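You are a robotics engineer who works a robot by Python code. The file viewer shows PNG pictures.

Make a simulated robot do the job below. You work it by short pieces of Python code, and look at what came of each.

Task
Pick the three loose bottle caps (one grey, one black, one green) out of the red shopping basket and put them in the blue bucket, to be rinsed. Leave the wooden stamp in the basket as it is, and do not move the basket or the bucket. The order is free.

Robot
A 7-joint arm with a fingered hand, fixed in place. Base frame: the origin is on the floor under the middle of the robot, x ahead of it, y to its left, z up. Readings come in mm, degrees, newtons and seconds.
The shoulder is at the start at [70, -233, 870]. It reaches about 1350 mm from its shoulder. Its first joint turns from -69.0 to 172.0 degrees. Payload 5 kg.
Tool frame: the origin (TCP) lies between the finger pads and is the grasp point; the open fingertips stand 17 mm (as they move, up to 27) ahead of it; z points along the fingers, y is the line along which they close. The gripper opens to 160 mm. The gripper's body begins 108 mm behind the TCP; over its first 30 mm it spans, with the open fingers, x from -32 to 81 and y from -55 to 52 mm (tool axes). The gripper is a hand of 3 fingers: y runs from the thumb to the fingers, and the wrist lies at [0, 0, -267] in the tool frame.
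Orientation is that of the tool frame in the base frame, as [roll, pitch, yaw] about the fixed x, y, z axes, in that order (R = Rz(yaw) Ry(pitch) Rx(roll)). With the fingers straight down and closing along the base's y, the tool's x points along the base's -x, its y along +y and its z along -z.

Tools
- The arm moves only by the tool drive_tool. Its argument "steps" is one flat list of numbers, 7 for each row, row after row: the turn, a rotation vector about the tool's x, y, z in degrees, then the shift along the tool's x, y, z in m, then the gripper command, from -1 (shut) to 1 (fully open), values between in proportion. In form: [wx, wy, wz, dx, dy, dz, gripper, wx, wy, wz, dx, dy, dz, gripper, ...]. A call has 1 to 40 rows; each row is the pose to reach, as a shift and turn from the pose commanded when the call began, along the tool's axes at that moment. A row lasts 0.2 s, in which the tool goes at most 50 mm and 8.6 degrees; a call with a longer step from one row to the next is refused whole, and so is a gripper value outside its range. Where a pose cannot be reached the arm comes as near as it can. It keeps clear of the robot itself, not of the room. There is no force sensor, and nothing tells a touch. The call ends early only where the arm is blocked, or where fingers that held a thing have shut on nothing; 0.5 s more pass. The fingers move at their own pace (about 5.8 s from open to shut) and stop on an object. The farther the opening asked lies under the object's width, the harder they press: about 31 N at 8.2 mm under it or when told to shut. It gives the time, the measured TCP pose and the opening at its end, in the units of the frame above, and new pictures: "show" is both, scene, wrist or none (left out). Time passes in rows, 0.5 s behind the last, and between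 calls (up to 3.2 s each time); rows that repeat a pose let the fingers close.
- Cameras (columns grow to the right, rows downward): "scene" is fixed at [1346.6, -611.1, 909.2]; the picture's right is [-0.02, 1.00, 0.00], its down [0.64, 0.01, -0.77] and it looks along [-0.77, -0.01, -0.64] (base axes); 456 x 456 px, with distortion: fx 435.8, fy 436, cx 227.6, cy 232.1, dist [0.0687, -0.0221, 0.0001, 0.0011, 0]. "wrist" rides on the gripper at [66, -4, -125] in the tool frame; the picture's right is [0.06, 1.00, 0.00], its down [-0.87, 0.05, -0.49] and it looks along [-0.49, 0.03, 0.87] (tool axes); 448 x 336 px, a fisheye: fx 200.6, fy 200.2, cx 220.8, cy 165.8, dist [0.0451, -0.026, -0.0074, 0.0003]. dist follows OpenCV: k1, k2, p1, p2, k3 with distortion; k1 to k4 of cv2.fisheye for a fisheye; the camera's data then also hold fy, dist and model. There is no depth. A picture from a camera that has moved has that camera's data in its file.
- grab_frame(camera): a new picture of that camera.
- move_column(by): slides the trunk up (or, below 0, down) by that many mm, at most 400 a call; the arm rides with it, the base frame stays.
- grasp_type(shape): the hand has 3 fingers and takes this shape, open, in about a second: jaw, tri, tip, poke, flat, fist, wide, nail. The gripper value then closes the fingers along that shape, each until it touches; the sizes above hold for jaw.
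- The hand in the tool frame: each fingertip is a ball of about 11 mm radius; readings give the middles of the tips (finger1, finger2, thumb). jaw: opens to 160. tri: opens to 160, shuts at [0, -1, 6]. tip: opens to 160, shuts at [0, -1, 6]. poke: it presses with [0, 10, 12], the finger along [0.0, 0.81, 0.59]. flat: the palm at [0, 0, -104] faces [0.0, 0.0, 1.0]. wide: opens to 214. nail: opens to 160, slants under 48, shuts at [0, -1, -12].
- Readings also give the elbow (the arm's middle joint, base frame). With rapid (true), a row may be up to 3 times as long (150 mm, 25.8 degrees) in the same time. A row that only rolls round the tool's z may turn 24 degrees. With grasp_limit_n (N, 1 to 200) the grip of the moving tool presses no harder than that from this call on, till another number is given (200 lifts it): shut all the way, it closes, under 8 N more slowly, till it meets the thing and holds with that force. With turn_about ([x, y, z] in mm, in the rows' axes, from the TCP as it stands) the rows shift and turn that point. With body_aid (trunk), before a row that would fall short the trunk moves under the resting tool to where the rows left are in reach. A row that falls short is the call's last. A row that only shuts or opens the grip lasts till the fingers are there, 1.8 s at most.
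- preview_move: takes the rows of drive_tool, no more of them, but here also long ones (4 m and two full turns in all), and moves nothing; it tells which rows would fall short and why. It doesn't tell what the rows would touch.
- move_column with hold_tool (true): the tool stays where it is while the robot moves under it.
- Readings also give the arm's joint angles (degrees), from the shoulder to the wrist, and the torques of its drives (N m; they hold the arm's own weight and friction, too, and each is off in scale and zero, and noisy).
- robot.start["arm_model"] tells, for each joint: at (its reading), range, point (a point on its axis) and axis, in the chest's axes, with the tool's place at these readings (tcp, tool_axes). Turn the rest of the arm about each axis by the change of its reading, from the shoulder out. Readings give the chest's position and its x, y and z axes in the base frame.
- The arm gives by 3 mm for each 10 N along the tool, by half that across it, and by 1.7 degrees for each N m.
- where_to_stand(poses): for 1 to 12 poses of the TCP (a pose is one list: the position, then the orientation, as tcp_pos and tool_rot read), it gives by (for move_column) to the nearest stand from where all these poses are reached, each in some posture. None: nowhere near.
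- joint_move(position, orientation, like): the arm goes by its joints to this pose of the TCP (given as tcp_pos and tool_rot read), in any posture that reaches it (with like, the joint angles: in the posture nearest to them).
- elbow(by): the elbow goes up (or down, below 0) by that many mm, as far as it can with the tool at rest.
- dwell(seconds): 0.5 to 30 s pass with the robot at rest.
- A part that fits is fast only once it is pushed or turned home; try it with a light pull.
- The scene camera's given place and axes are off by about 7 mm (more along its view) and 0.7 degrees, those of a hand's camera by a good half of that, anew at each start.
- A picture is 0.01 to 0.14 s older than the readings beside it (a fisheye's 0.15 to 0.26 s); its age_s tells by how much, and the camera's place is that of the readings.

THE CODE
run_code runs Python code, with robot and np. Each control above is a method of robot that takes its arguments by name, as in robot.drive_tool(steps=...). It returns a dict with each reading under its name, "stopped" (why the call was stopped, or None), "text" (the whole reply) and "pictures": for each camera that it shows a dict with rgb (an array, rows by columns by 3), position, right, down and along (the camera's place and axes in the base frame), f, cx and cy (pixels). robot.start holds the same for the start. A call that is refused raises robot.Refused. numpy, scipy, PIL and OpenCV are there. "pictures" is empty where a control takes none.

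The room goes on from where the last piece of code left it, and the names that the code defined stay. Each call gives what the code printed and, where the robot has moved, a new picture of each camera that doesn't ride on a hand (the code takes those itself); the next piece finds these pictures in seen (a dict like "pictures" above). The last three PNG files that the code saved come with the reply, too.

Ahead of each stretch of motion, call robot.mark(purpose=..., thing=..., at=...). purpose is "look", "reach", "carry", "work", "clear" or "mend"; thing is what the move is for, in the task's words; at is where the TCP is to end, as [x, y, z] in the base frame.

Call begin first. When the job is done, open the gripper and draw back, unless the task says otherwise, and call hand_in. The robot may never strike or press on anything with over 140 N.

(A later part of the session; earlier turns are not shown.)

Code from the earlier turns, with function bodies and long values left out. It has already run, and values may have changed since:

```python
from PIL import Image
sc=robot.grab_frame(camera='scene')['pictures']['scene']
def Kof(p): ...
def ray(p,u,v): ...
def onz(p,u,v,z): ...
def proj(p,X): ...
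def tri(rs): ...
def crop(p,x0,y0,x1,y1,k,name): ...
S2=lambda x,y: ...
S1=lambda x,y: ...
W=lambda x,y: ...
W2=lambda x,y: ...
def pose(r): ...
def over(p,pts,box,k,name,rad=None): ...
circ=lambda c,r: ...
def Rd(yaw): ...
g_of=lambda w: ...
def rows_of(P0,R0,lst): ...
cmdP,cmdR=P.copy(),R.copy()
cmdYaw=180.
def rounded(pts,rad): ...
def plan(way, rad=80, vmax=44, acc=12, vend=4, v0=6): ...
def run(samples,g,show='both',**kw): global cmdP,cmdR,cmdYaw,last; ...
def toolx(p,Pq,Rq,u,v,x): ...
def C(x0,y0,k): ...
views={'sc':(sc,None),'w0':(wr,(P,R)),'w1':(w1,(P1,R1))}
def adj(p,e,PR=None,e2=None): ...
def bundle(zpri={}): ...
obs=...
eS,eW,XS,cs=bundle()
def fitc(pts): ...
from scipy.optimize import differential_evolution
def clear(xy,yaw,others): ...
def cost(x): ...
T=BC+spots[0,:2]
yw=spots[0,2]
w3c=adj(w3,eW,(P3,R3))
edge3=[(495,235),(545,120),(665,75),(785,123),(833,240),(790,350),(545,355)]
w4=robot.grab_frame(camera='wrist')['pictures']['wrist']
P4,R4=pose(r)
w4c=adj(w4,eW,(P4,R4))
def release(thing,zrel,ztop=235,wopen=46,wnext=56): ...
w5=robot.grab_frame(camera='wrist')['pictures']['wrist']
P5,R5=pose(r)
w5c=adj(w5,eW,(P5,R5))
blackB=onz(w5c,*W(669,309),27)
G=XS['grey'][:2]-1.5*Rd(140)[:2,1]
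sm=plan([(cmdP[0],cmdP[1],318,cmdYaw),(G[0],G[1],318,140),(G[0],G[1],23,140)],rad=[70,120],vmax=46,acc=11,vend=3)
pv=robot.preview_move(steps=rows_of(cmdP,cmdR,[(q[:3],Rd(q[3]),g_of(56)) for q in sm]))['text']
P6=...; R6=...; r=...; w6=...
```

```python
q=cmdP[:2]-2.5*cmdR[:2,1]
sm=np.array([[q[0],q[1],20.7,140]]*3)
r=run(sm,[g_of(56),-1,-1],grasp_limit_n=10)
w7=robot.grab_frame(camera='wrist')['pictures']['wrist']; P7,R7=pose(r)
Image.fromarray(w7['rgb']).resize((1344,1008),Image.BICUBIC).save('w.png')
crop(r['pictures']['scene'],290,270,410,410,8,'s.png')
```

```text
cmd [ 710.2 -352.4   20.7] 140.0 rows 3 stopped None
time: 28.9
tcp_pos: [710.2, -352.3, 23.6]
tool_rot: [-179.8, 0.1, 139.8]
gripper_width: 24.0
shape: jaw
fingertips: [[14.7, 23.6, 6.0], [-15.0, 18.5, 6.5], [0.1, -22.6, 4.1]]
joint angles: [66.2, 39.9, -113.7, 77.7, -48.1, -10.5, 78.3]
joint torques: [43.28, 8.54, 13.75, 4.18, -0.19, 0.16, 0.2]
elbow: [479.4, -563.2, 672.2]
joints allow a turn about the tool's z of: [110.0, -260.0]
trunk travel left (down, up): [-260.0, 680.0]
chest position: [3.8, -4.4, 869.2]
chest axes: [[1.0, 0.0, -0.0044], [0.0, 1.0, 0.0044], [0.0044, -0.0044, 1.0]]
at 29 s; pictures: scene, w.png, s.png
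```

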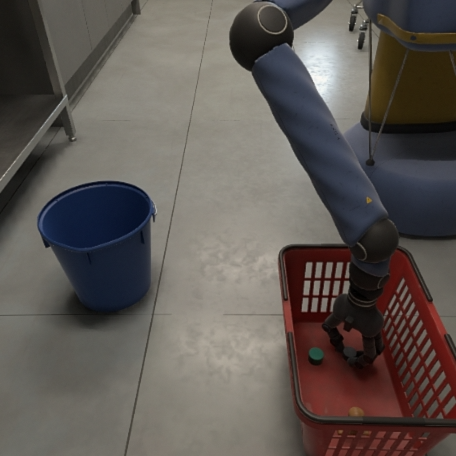

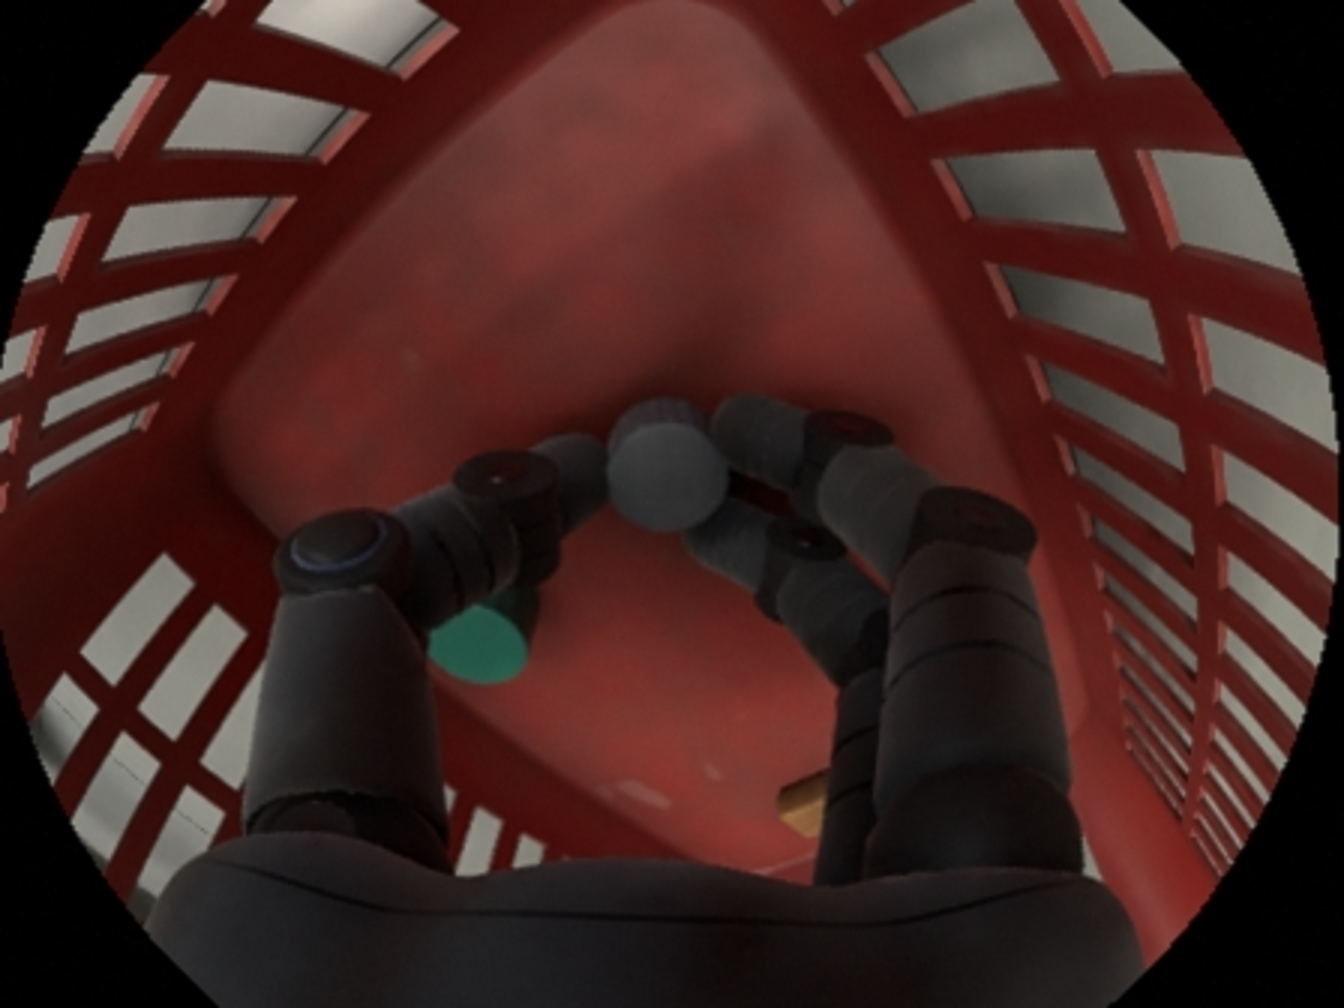

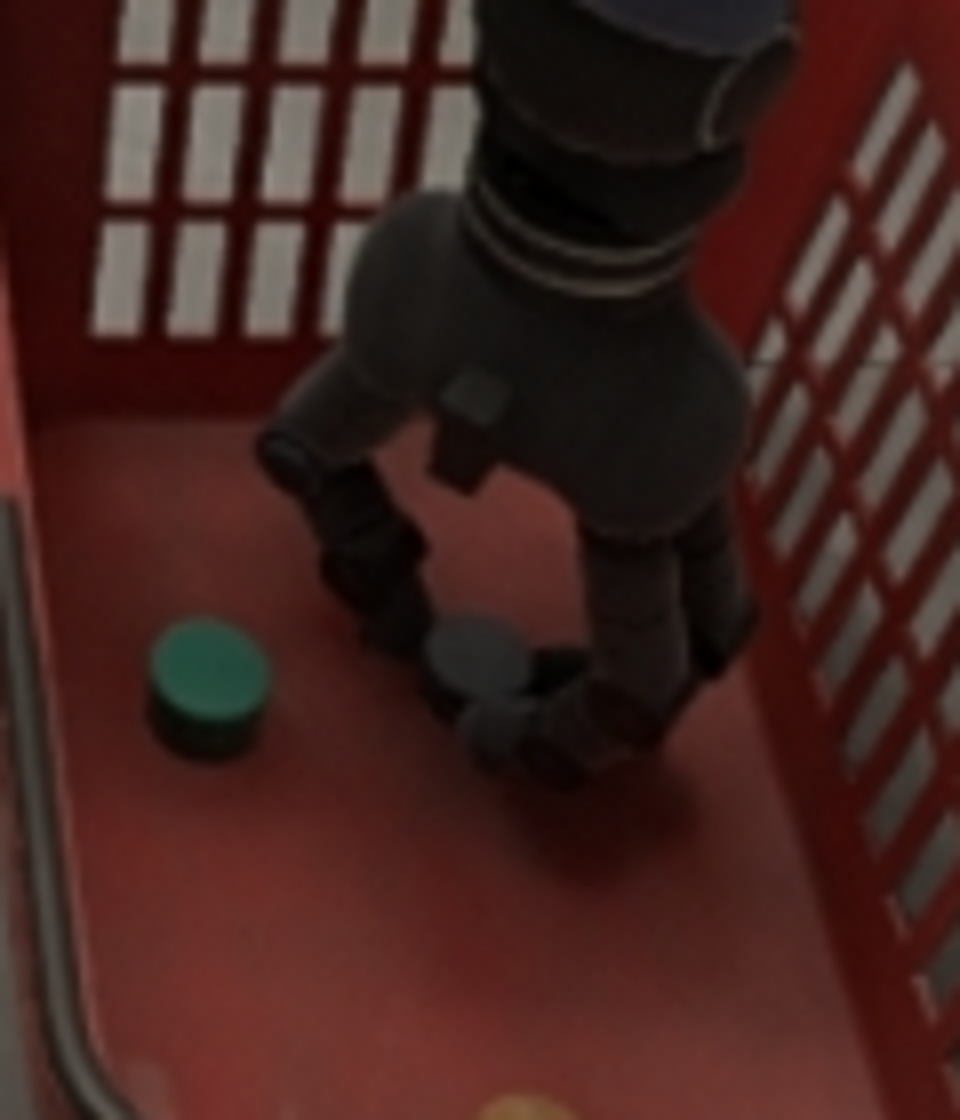

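```python
BC=np.array([472.,-968.5]); b0=np.array([508.8,-973])-BC
def cost2(x):
    x=x.reshape(2,3)
    w,c=clear(x[0,:2],x[0,2],[b0]); w2_,c2=clear(x[1,:2],x[1,2],[b0,x[0,:2]])
    return -min(w-4,c,w2_-4,c2)
o=differential_evolution(cost2,[(-50,50),(-50,50),(130,150),(-50,50),(-50,50),(55,95)],seed=0,maxiter=250,tol=1e-3)
sp=o.x.reshape(2,3);print(sp,-o.fun)
T=BC+sp[0,:2];yw=float(sp[0,2])
robot.mark(purpose='carry',thing='grey bottle cap',at=[float(T[0]),float(T[1]),25])
sm=plan([(cmdP[0],cmdP[1],322,cmdYaw),(T[0],T[1],322,yw),(T[0],T[1],23,yw)],rad=[110,100],vmax=46,acc=11,vend=3,v0=4)
pv=robot.preview_move(steps=rows_of(cmdP,cmdR,[(q[:3],Rd(q[3]),-1) for q in sm]))['text'];print(pv)
if pv.startswith('every') and -o.fun>6:
    r=run(sm,-1)
    w8=robot.grab_frame(camera='wrist')['pictures']['wrist']; P8,R8=pose(r)
    w8c=adj(w8,eW,(P8,R8))
    over(w8c,circ((472,-968,4),102),(0,0,448,336),3,'w.png')
```

```text
[[ -1.1  18.1 150. ]
 [-22.5 -28.1  55.2]] 10.152562858604057
every row is in reach
fingertips at the last pose, as now bent (base frame): [[469.0, -922.0, 19.0], [492.0, -942.0, 20.0], [459.0, -970.0, 22.0]]
cmd [ 470.9 -950.4   23. ] 150.0 rows 31 stopped None
time: 35.6
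tcp_pos: [471.1, -949.6, 24.8]
tool_rot: [179.8, 0.2, 149.6]
gripper_width: 22.7
shape: jaw
fingertips: [[14.7, 23.6, 6.0], [-15.0, 18.5, 6.5], [0.1, -22.6, 4.1]]
joint angles: [56.9, 67.6, -122.4, 51.7, -27.7, 21.8, 32.2]
joint torques: [22.08, 28.25, 6.86, -5.94, -0.15, 0.18, 0.23]
elbow: [263.6, -738.0, 719.6]
joints allow a turn about the tool's z of: [360.0, -210.0]
trunk travel left (down, up): [-260.0, 680.0]
chest position: [1.8, -5.4, 868.8]
chest axes: [[1.0, 0.0, -0.0027], [0.0, 1.0, 0.0069], [0.0027, -0.0069, 1.0]]
at 36 s; pictures: scene, w.png
```

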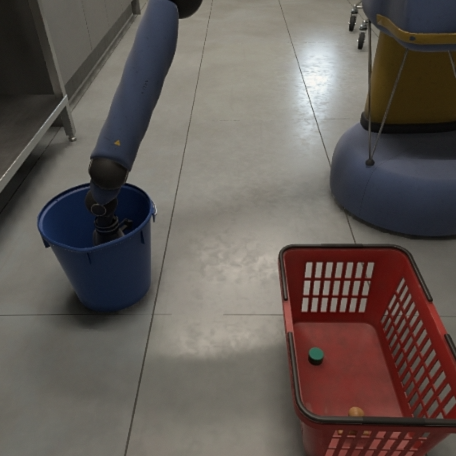

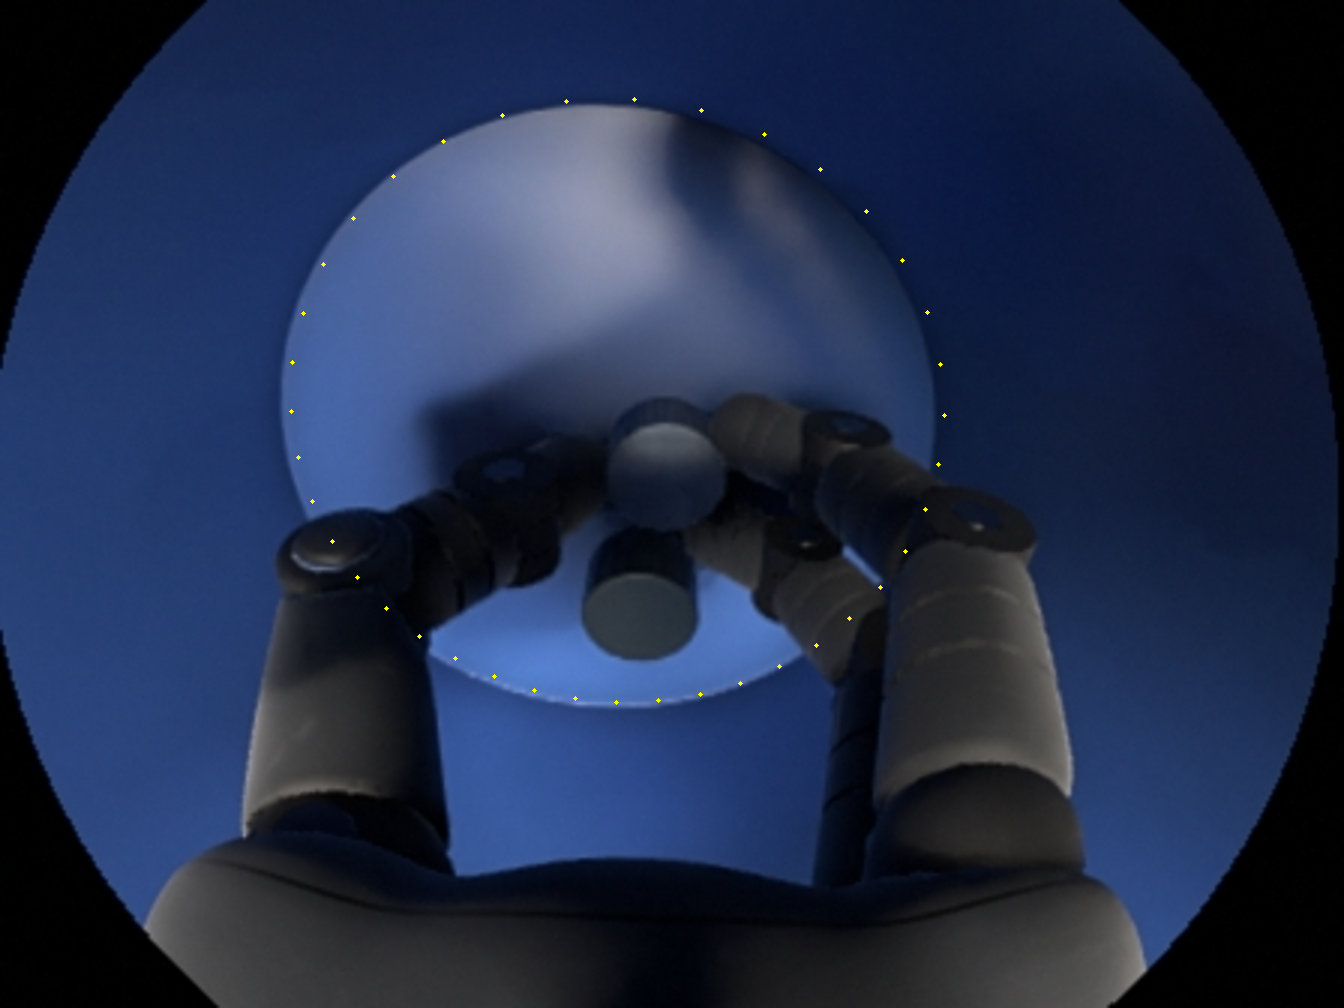

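```python
r=release('grey bottle cap',23,wopen=44,wnext=58)
w9=robot.grab_frame(camera='wrist')['pictures']['wrist']; P9,R9=pose(r)
w9c=adj(w9,eW,(P9,R9))
over(w9c,circ((472,-968,4),102),(0,0,448,336),3,'w.png')
views['w6']=(w6,(P6,R6))
obs+=[('w6','green',W(469,638),.5),('w6','grey',W(652.5,470),.4)]
eS2,eW2,XS2,cs2=bundle()
print([onz(cs2['w2'],*W(*a),5) for a in [(350,100),(352,200),(360,320)]])
```

```text
cmd [ 470.9 -950.4  235. ] 150.0 rows 10 stopped None
time: 38.8
tcp_pos: [467.4, -949.9, 237.5]
tool_rot: [179.9, 0.3, 150.1]
gripper_width: 57.3
shape: jaw
fingertips: [[14.3, 38.7, 6.5], [-13.6, 38.9, 7.2], [0.2, -41.3, 4.7]]
joint angles: [81.0, 85.8, -117.6, 72.3, -54.1, 9.4, 19.8]
joint torques: [14.97, 8.08, 14.29, -1.71, -0.22, 0.17, 0.21]
elbow: [139.6, -793.4, 841.6]
joints allow a turn about the tool's z of: [150.0, -190.0]
trunk travel left (down, up): [-260.0, 680.0]
chest position: [1.3, -5.5, 869.0]
chest axes: [[1.0, 0.0, -0.002], [0.0, 1.0, 0.007], [0.002, -0.007, 1.0]]
cost 17.014663501613644 scene [-0.6 -1.2  1.5 -1.   0.5  0.1] wrist [ 8.   2.3 -8.4  0.2 -0.4 -0.1]
black [ 791.  -388.9   25.3] [1.1 1.1 1.9]
fl [ 582.5 -840.    -0. ] [2.9 2.6 0.5]
green [ 721.1 -429.    25.7] [1.2 1.2 1.8]
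grey [ 710.9 -349.3   20.4] [1.1 1.  1.9]
h1 [ 741.4 -515.6  235. ] [2.1 1.6 2.5]
h2 [ 823.7 -514.1  236.2] [2.2 1.7 2.5]
h3 [ 740.6 -227.4  234.9] [1.9 1.7 2.7]
h4 [ 821.3 -226.8  233.7] [1.9 1.7 2.7]
knob [ 890.2 -378.8   67.5] [1.4 1.2 2. ]
sl1 [ 965.1 -451.5   35.5] [7.7 2.5 7.1]
sl2 [ 956.4 -291.2   40.6] [5.6 2.5 5.4]
st1 [ 885.4 -410.3    7.6] [4.2 1.4 5.1]
st2 [ 880.6 -347.2   12.4] [3.6 1.5 4.4]
[array([ 694. , -477.3,    5. ]), array([ 721.8, -476.9,    5. ]), array([ 755.6, -477.1,    5. ])]
at 39 s; pictures: scene, w.png
```

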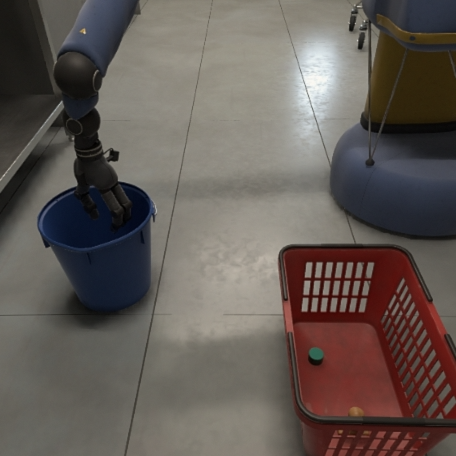

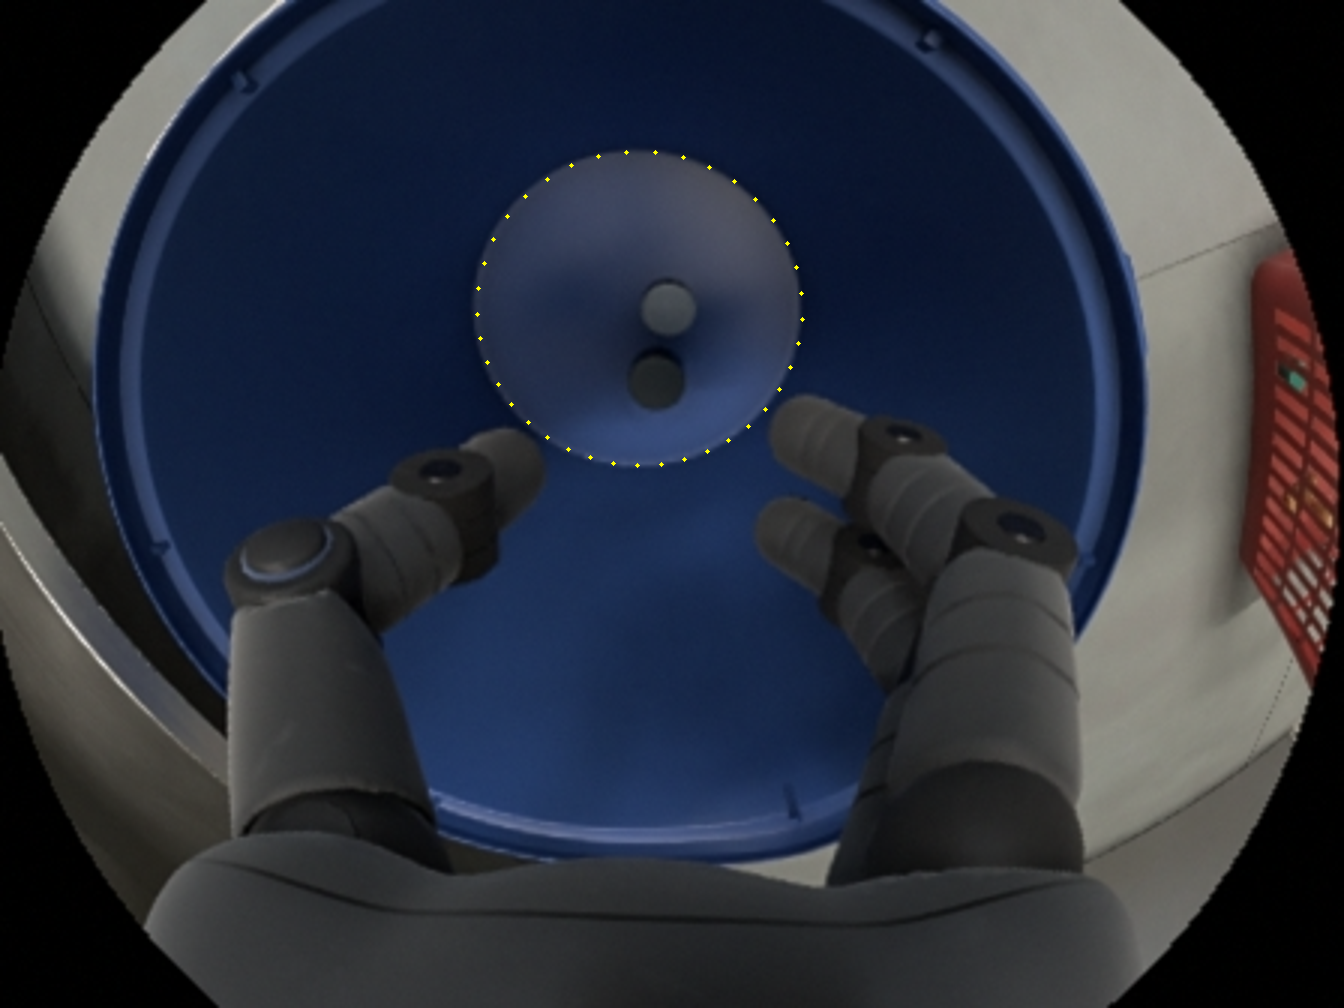

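```python
eW=eW2;XS=XS2
G=XS['green'][:2]-2.5*Rd(100)[:2,1]
robot.mark(purpose='reach',thing='green bottle cap',at=[float(G[0]),float(G[1]),24])
sm=plan([(cmdP[0],cmdP[1],318,cmdYaw),(G[0],G[1],318,100),(G[0],G[1],22.5,100)],rad=[70,90],vmax=46,acc=11,vend=3)
pv=robot.preview_move(steps=rows_of(cmdP,cmdR,[(q[:3],Rd(q[3]),g_of(58)) for q in sm]))['text'];print(pv)
if pv.startswith('every'):
    r=run(sm,g_of(58))
    w10=robot.grab_frame(camera='wrist')['pictures']['wrist']; P10,R10=pose(r)
    w10c=adj(w10,eW,(P10,R10))
    over(w10c,np.vstack([XS['green']]),(0,0,448,336),3,'w.png')
```

```text
every row is in reach
fingertips at the last pose, as now bent (base frame): [[755.0, -409.0, 19.0], [760.0, -438.0, 18.0], [678.0, -437.0, 20.0]]
cmd [ 718.7 -429.4   22.5] 100.0 rows 25 stopped None
time: 44.1
tcp_pos: [719.6, -429.1, 24.8]
tool_rot: [-179.9, 0.0, 100.1]
gripper_width: 57.8
shape: jaw
fingertips: [[14.3, 38.7, 6.5], [-15.0, 40.0, 6.7], [0.2, -41.3, 4.7]]
joint angles: [66.0, 43.8, -113.3, 74.3, -47.0, -7.0, 111.7]
joint torques: [42.83, 11.36, 13.72, 3.3, -0.08, 0.09, 0.17]
elbow: [455.0, -595.6, 683.2]
joints allow a turn about the tool's z of: [70.0, -300.0]
trunk travel left (down, up): [-260.0, 680.0]
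chest position: [3.2, -4.6, 870.2]
chest axes: [[1.0, -0.0001, -0.0044], [0.0001, 1.0, 0.0047], [0.0044, -0.0047, 1.0]]
at 44 s; pictures: scene, w.png
```

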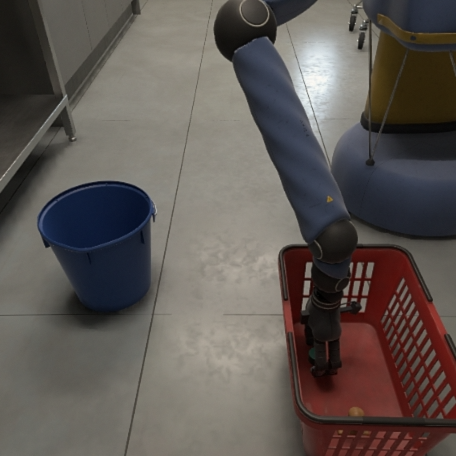

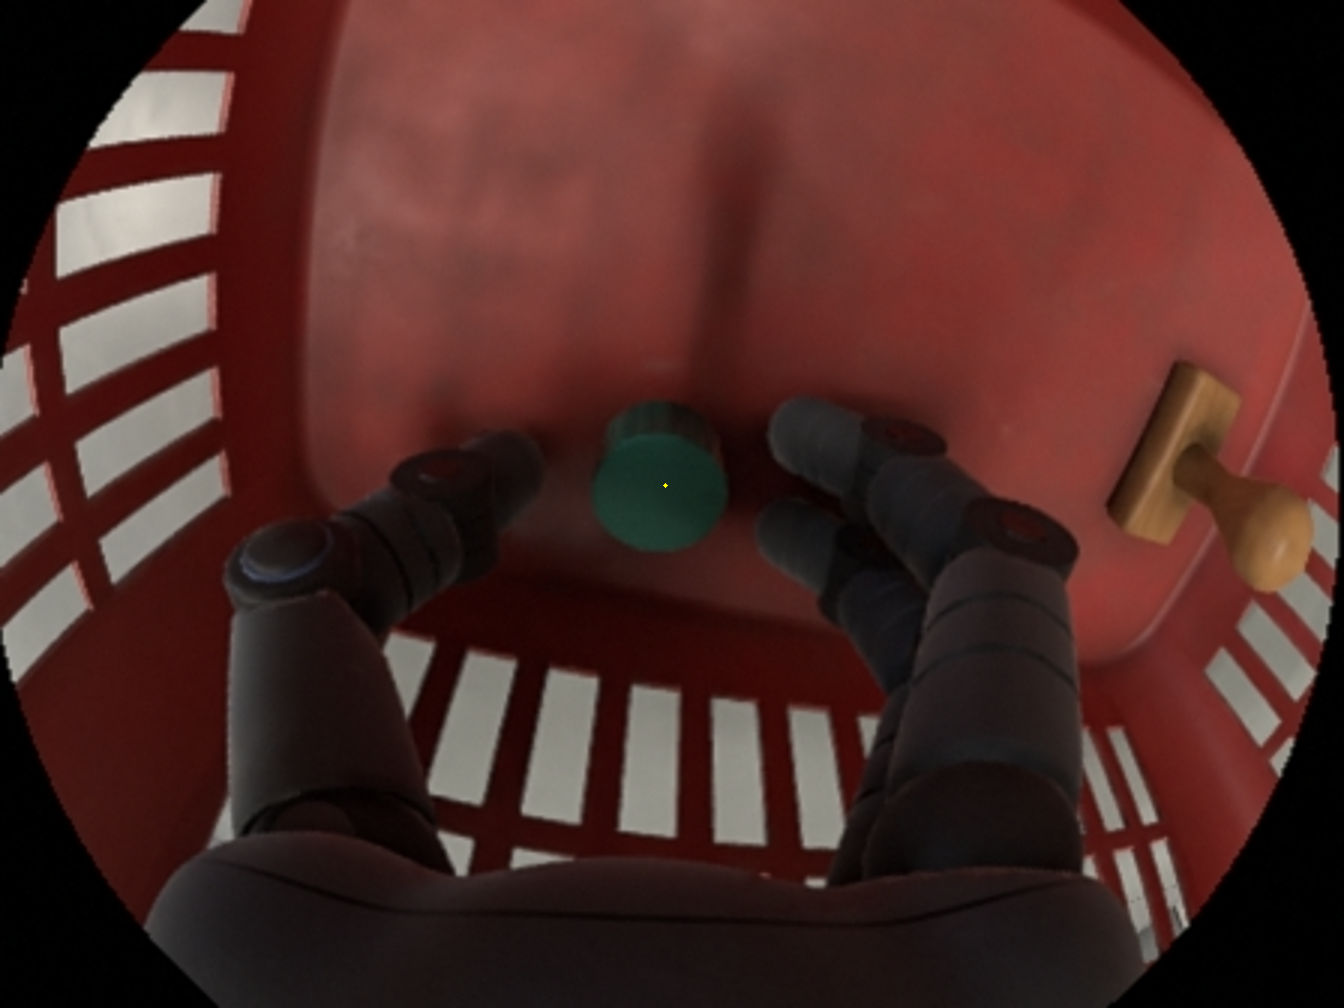

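```python
r=run(np.array([list(cmdP)+[cmdYaw]]*2),-1,grasp_limit_n=10)
w11=robot.grab_frame(camera='wrist')['pictures']['wrist']
Image.fromarray(w11['rgb']).resize((1344,1008),Image.BICUBIC).save('w.png')
w9c=adj(w9,eW,(P9,R9))
gB=onz(w9c,*W(668,309),20);bB=onz(w9c,*W(656,383),27)
print(gB,bB,fitc([onz(w9c,*W(*a),4) for a in [(473,310),(637,149),(803,308),(638,467),(520,197),(755,197)]]))
```

```text
cmd [ 718.7 -429.4   22.5] 100.0 rows 2 stopped None
time: 46.4
tcp_pos: [719.8, -428.9, 25.2]
tool_rot: [180.0, 0.0, 100.1]
gripper_width: 23.7
shape: jaw
fingertips: [[15.0, 22.1, 5.5], [-14.2, 21.3, 7.4], [0.1, -25.0, 5.1]]
joint angles: [66.0, 43.8, -113.2, 74.3, -47.0, -7.0, 111.7]
joint torques: [42.99, 11.72, 13.4, 3.22, -0.18, 0.14, 0.25]
elbow: [454.8, -597.2, 683.0]
joints allow a turn about the tool's z of: [70.0, -300.0]
trunk travel left (down, up): [-260.0, 680.0]
chest position: [3.2, -4.6, 870.2]
chest axes: [[1.0, 0.0, -0.0043], [0.0, 1.0, 0.0047], [0.0043, -0.0047, 1.0]]
[ 470.1 -946.    20. ] [ 506.4 -971.8   27. ] (array([ 470.2, -967.6,  103.2]), np.float64(0.2403286400777489))
at 46 s; pictures: scene, w.png
```

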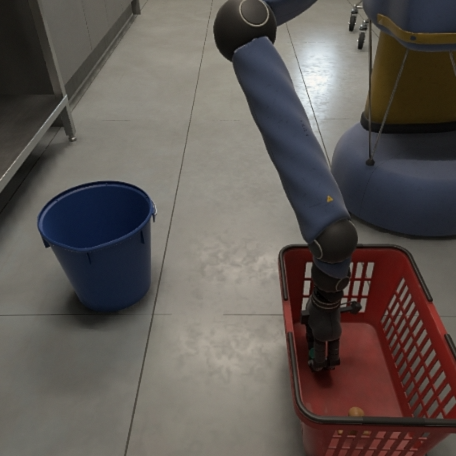

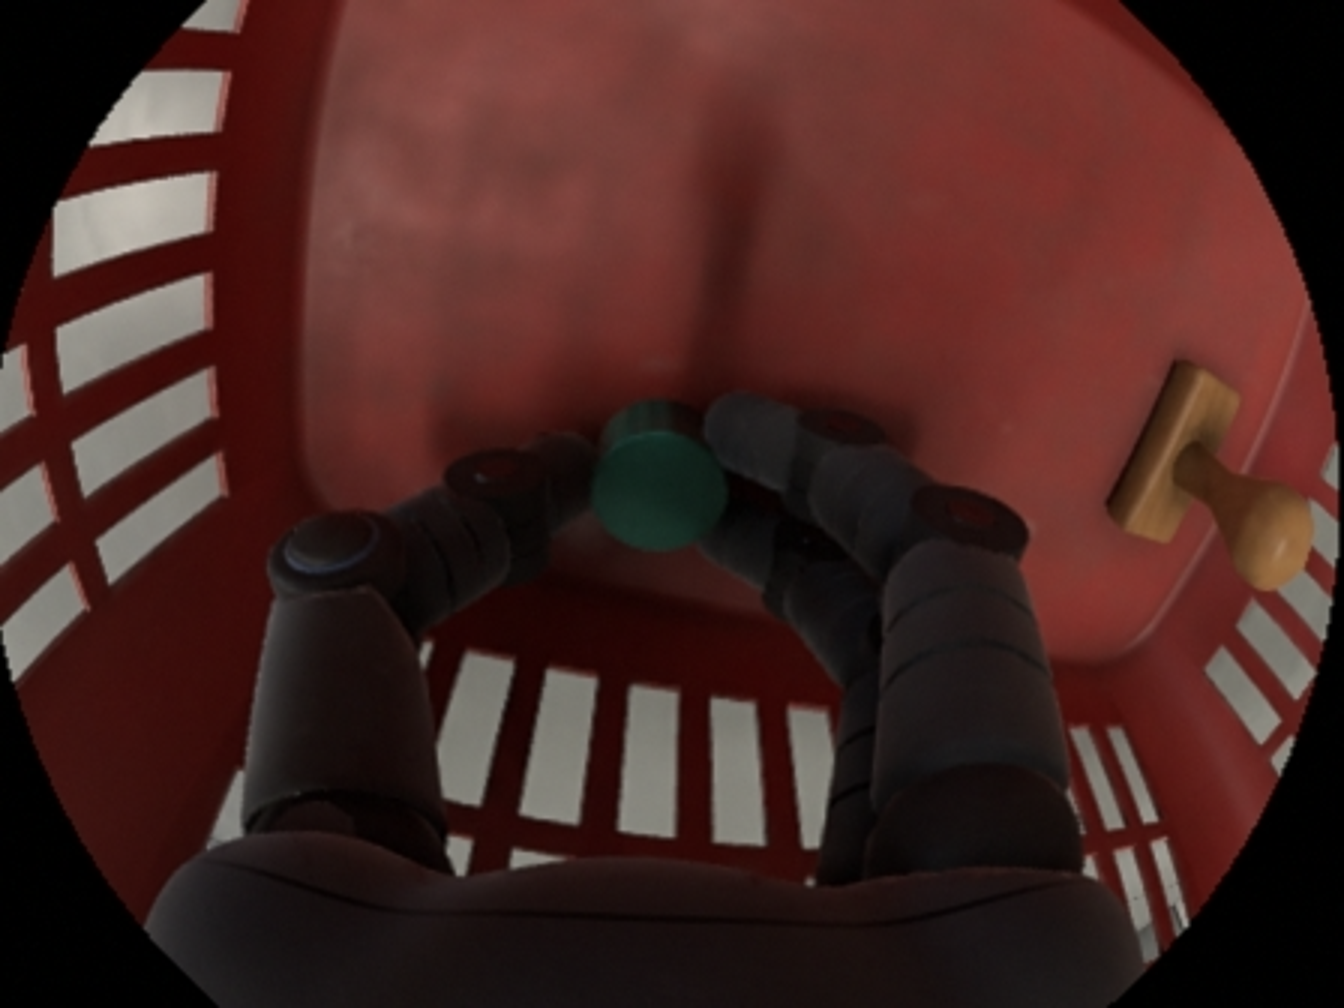

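```python
BC=np.array([471.,-968.5])
oth=[gB[:2]-[470.2,-967.6],bB[:2]-[470.2,-967.6]]
def cost3(x):
    w,c=clear(x[:2],x[2],oth);return -min(w-4,c)
o=differential_evolution(cost3,[(-50,50),(-50,50),(58,100)],seed=0,tol=1e-4);print(o.x,-o.fun)
T=BC+o.x[:2];yw=float(o.x[2])
robot.mark(purpose='carry',thing='green bottle cap',at=[float(T[0]),float(T[1]),26])
sm=plan([(cmdP[0],cmdP[1],322,cmdYaw),(T[0],T[1],322,yw),(T[0],T[1],24,yw)],rad=[80,100],vmax=46,acc=11,vend=3,v0=4)
pv=robot.preview_move(steps=rows_of(cmdP,cmdR,[(q[:3],Rd(q[3]),-1) for q in sm]))['text'];print(pv)
if pv.startswith('every') and -o.fun>6:
    r=run(sm,-1)
    w12=robot.grab_frame(camera='wrist')['pictures']['wrist']; P12,R12=pose(r)
    over(adj(w12,eW,(P12,R12)),circ((471,-968,4),102),(0,0,448,336),3,'w.png')
```

```text
[-21.8 -29.9  58. ] 9.577704647185485
every row is in reach
fingertips at the last pose, as now bent (base frame): [[475.0, -998.0, 21.0], [459.0, -1023.0, 20.0], [427.0, -985.0, 21.0]]
cmd [ 449.2 -998.4   24. ] 58.00069671141055 rows 30 stopped None
time: 52.8
tcp_pos: [447.4, -997.4, 24.8]
tool_rot: [179.9, 0.1, 57.9]
gripper_width: 24.4
shape: jaw
fingertips: [[15.0, 22.1, 5.5], [-14.6, 20.6, 7.3], [0.1, -25.0, 5.1]]
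joint angles: [50.6, 66.7, -116.7, 43.0, -28.7, 27.1, 119.2]
joint torques: [21.94, 36.02, 5.93, -7.5, -0.15, 0.1, 0.21]
elbow: [256.4, -735.6, 694.6]
joints allow a turn about the tool's z of: [320.0, -310.0]
trunk travel left (down, up): [-260.0, 680.0]
chest position: [1.5, -6.8, 868.6]
chest axes: [[1.0, -0.0001, -0.0027], [0.0001, 1.0, 0.0071], [0.0027, -0.0071, 1.0]]
at 53 s; pictures: scene, w.png
```

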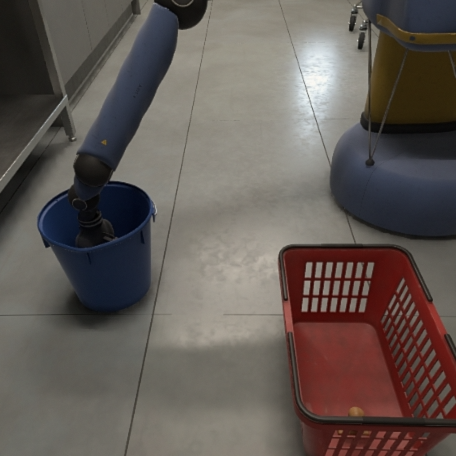

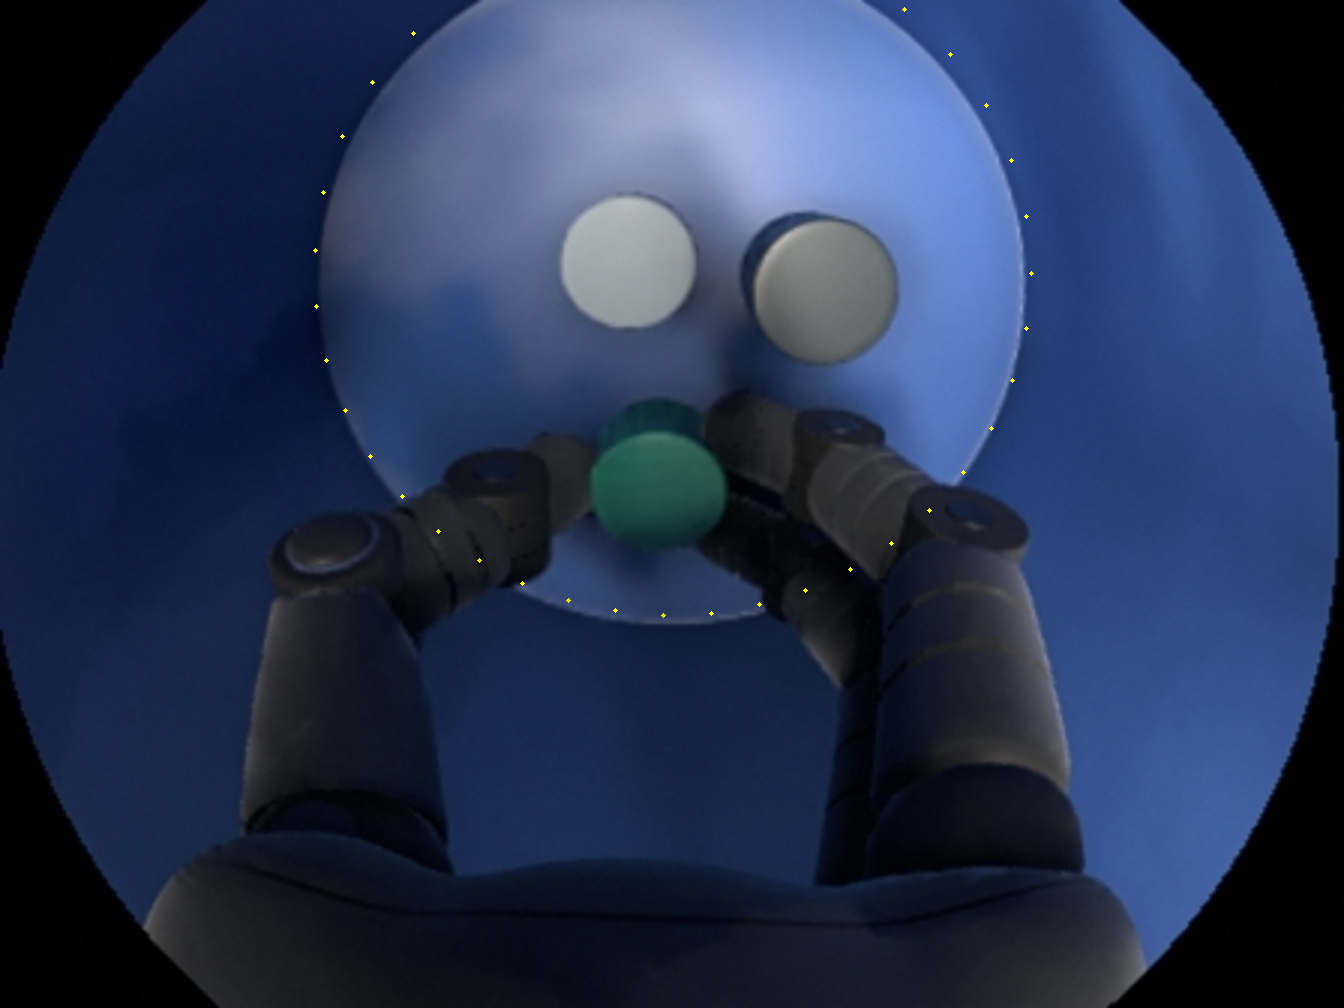

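```python
x,y=cmdP[:2];yw=cmdYaw
robot.mark(purpose='clear',thing='green bottle cap',at=[float(x),float(y),410])
up=plan([(x,y,410,yw)],vmax=44,acc=12,vend=5)
sm=np.vstack([[[x,y,cmdP[2],yw]],up]); g=[g_of(46)]+[g_of(46) if q[2]<270 else g_of(85) for q in up]
pv=robot.preview_move(steps=rows_of(cmdP,cmdR,[(q[:3],Rd(q[3]),gg) for q,gg in zip(sm,g)]))['text'];print(pv)
if pv.startswith('every'):
    r=run(sm,g)
    w13=robot.grab_frame(camera='wrist')['pictures']['wrist']
    Image.fromarray(w13['rgb']).resize((1344,1008),Image.BICUBIC).save('w.png')
    se=robot.grab_frame(camera='scene')['pictures']['scene']
    Image.fromarray(np.hstack([sc['rgb'][160:],se['rgb'][160:]])).resize((1824,592),Image.BICUBIC).save('s.png')
    d=np.clip(np.abs(se['rgb'].astype(int)-sc['rgb'])*4,0,255).astype(np.uint8)
    Image.fromarray(d).resize((912,912)).save('s2.png')
```

```text
every row is in reach
fingertips at the last pose, as now bent (base frame): [[474.0, -997.0, 407.0], [457.0, -1022.0, 406.0], [426.0, -985.0, 407.0]]
cmd [ 449.2 -998.4  410. ] 58.00069671141055 rows 14 stopped None
time: 56.9
tcp_pos: [446.6, -998.1, 412.6]
tool_rot: [179.8, -0.1, 57.9]
gripper_width: 85.3
shape: jaw
fingertips: [[14.7, 52.3, 7.4], [-14.6, 53.3, 5.8], [-0.1, -53.9, 4.4]]
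joint angles: [88.0, 93.2, -100.2, 71.8, -78.0, 3.6, 101.1]
joint torques: [12.06, 2.69, 17.58, 0.35, -0.09, 0.04, 0.18]
elbow: [75.3, -797.8, 865.9]
joints allow a turn about the tool's z of: [70.0, -270.0]
trunk travel left (down, up): [-260.0, 680.0]
chest position: [1.4, -6.5, 870.4]
chest axes: [[1.0, 0.0, -0.0019], [0.0, 1.0, 0.0073], [0.0019, -0.0073, 1.0]]
at 57 s; pictures: scene, w.png, s.png, s2.png
```

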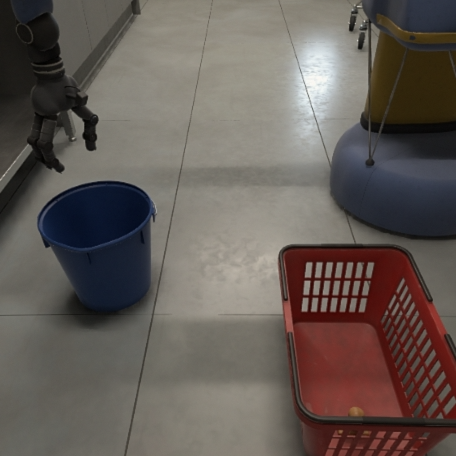

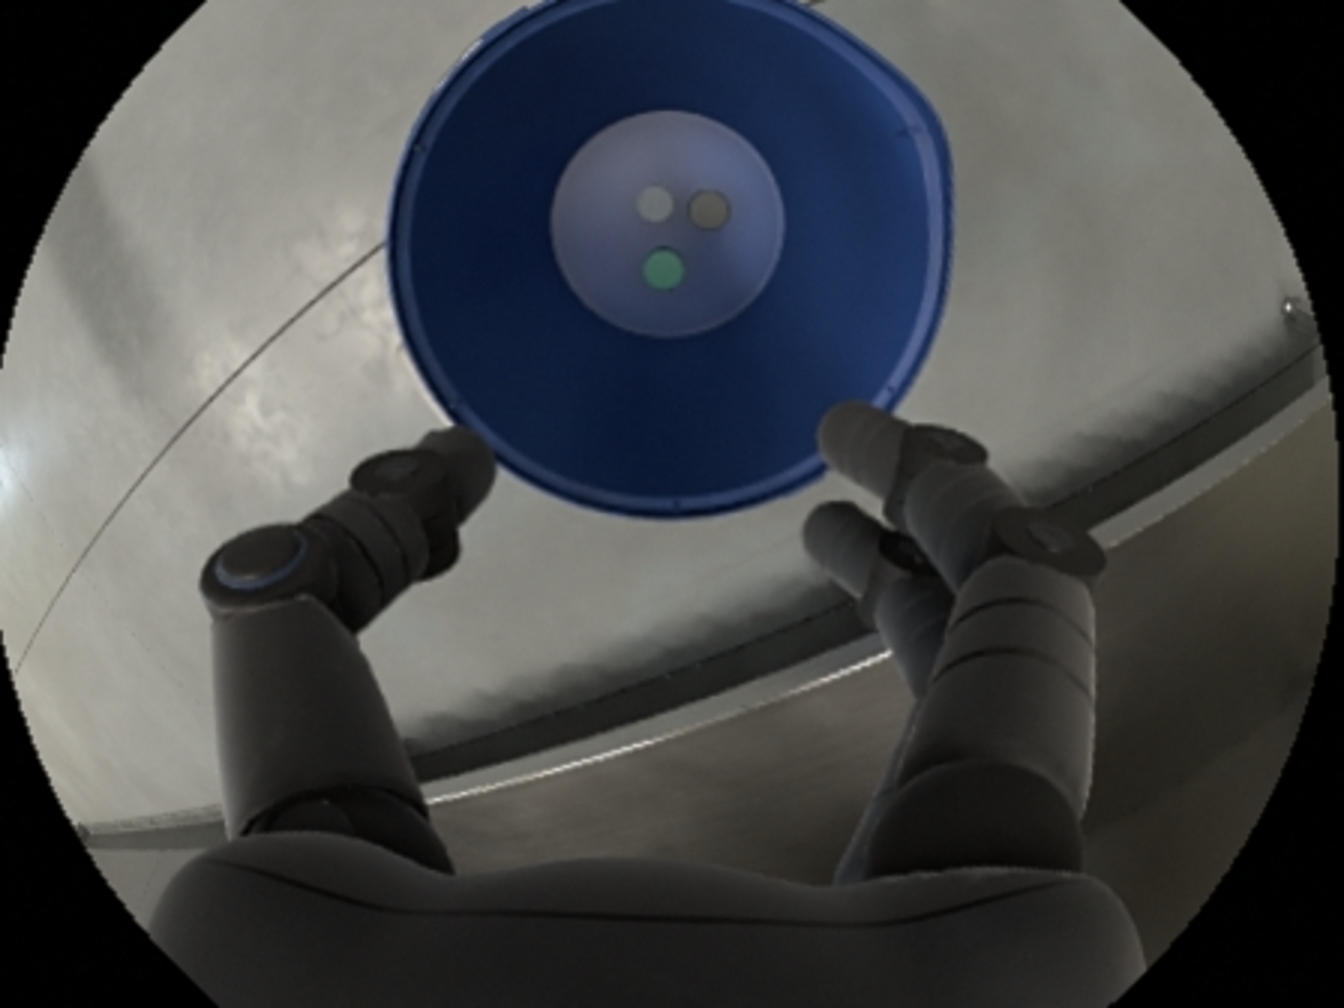

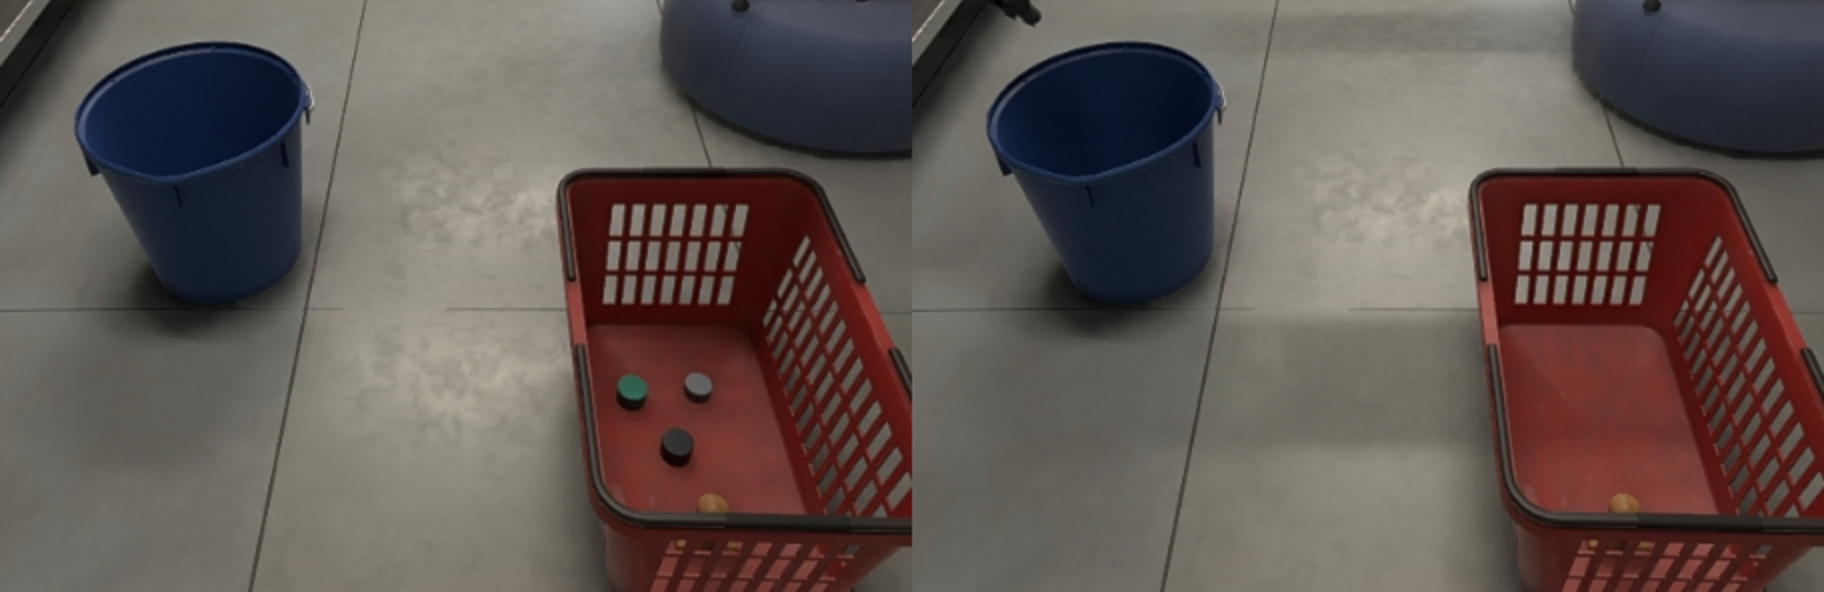

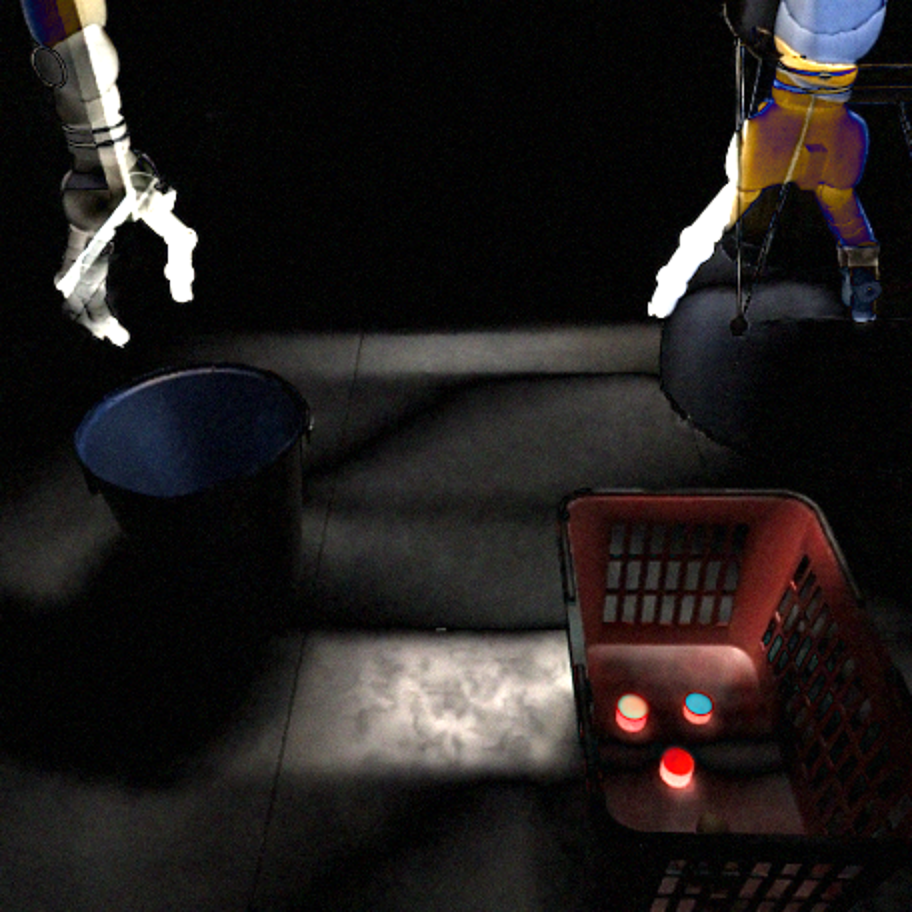

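Request:
hand_in()

```text
Handed in.
```

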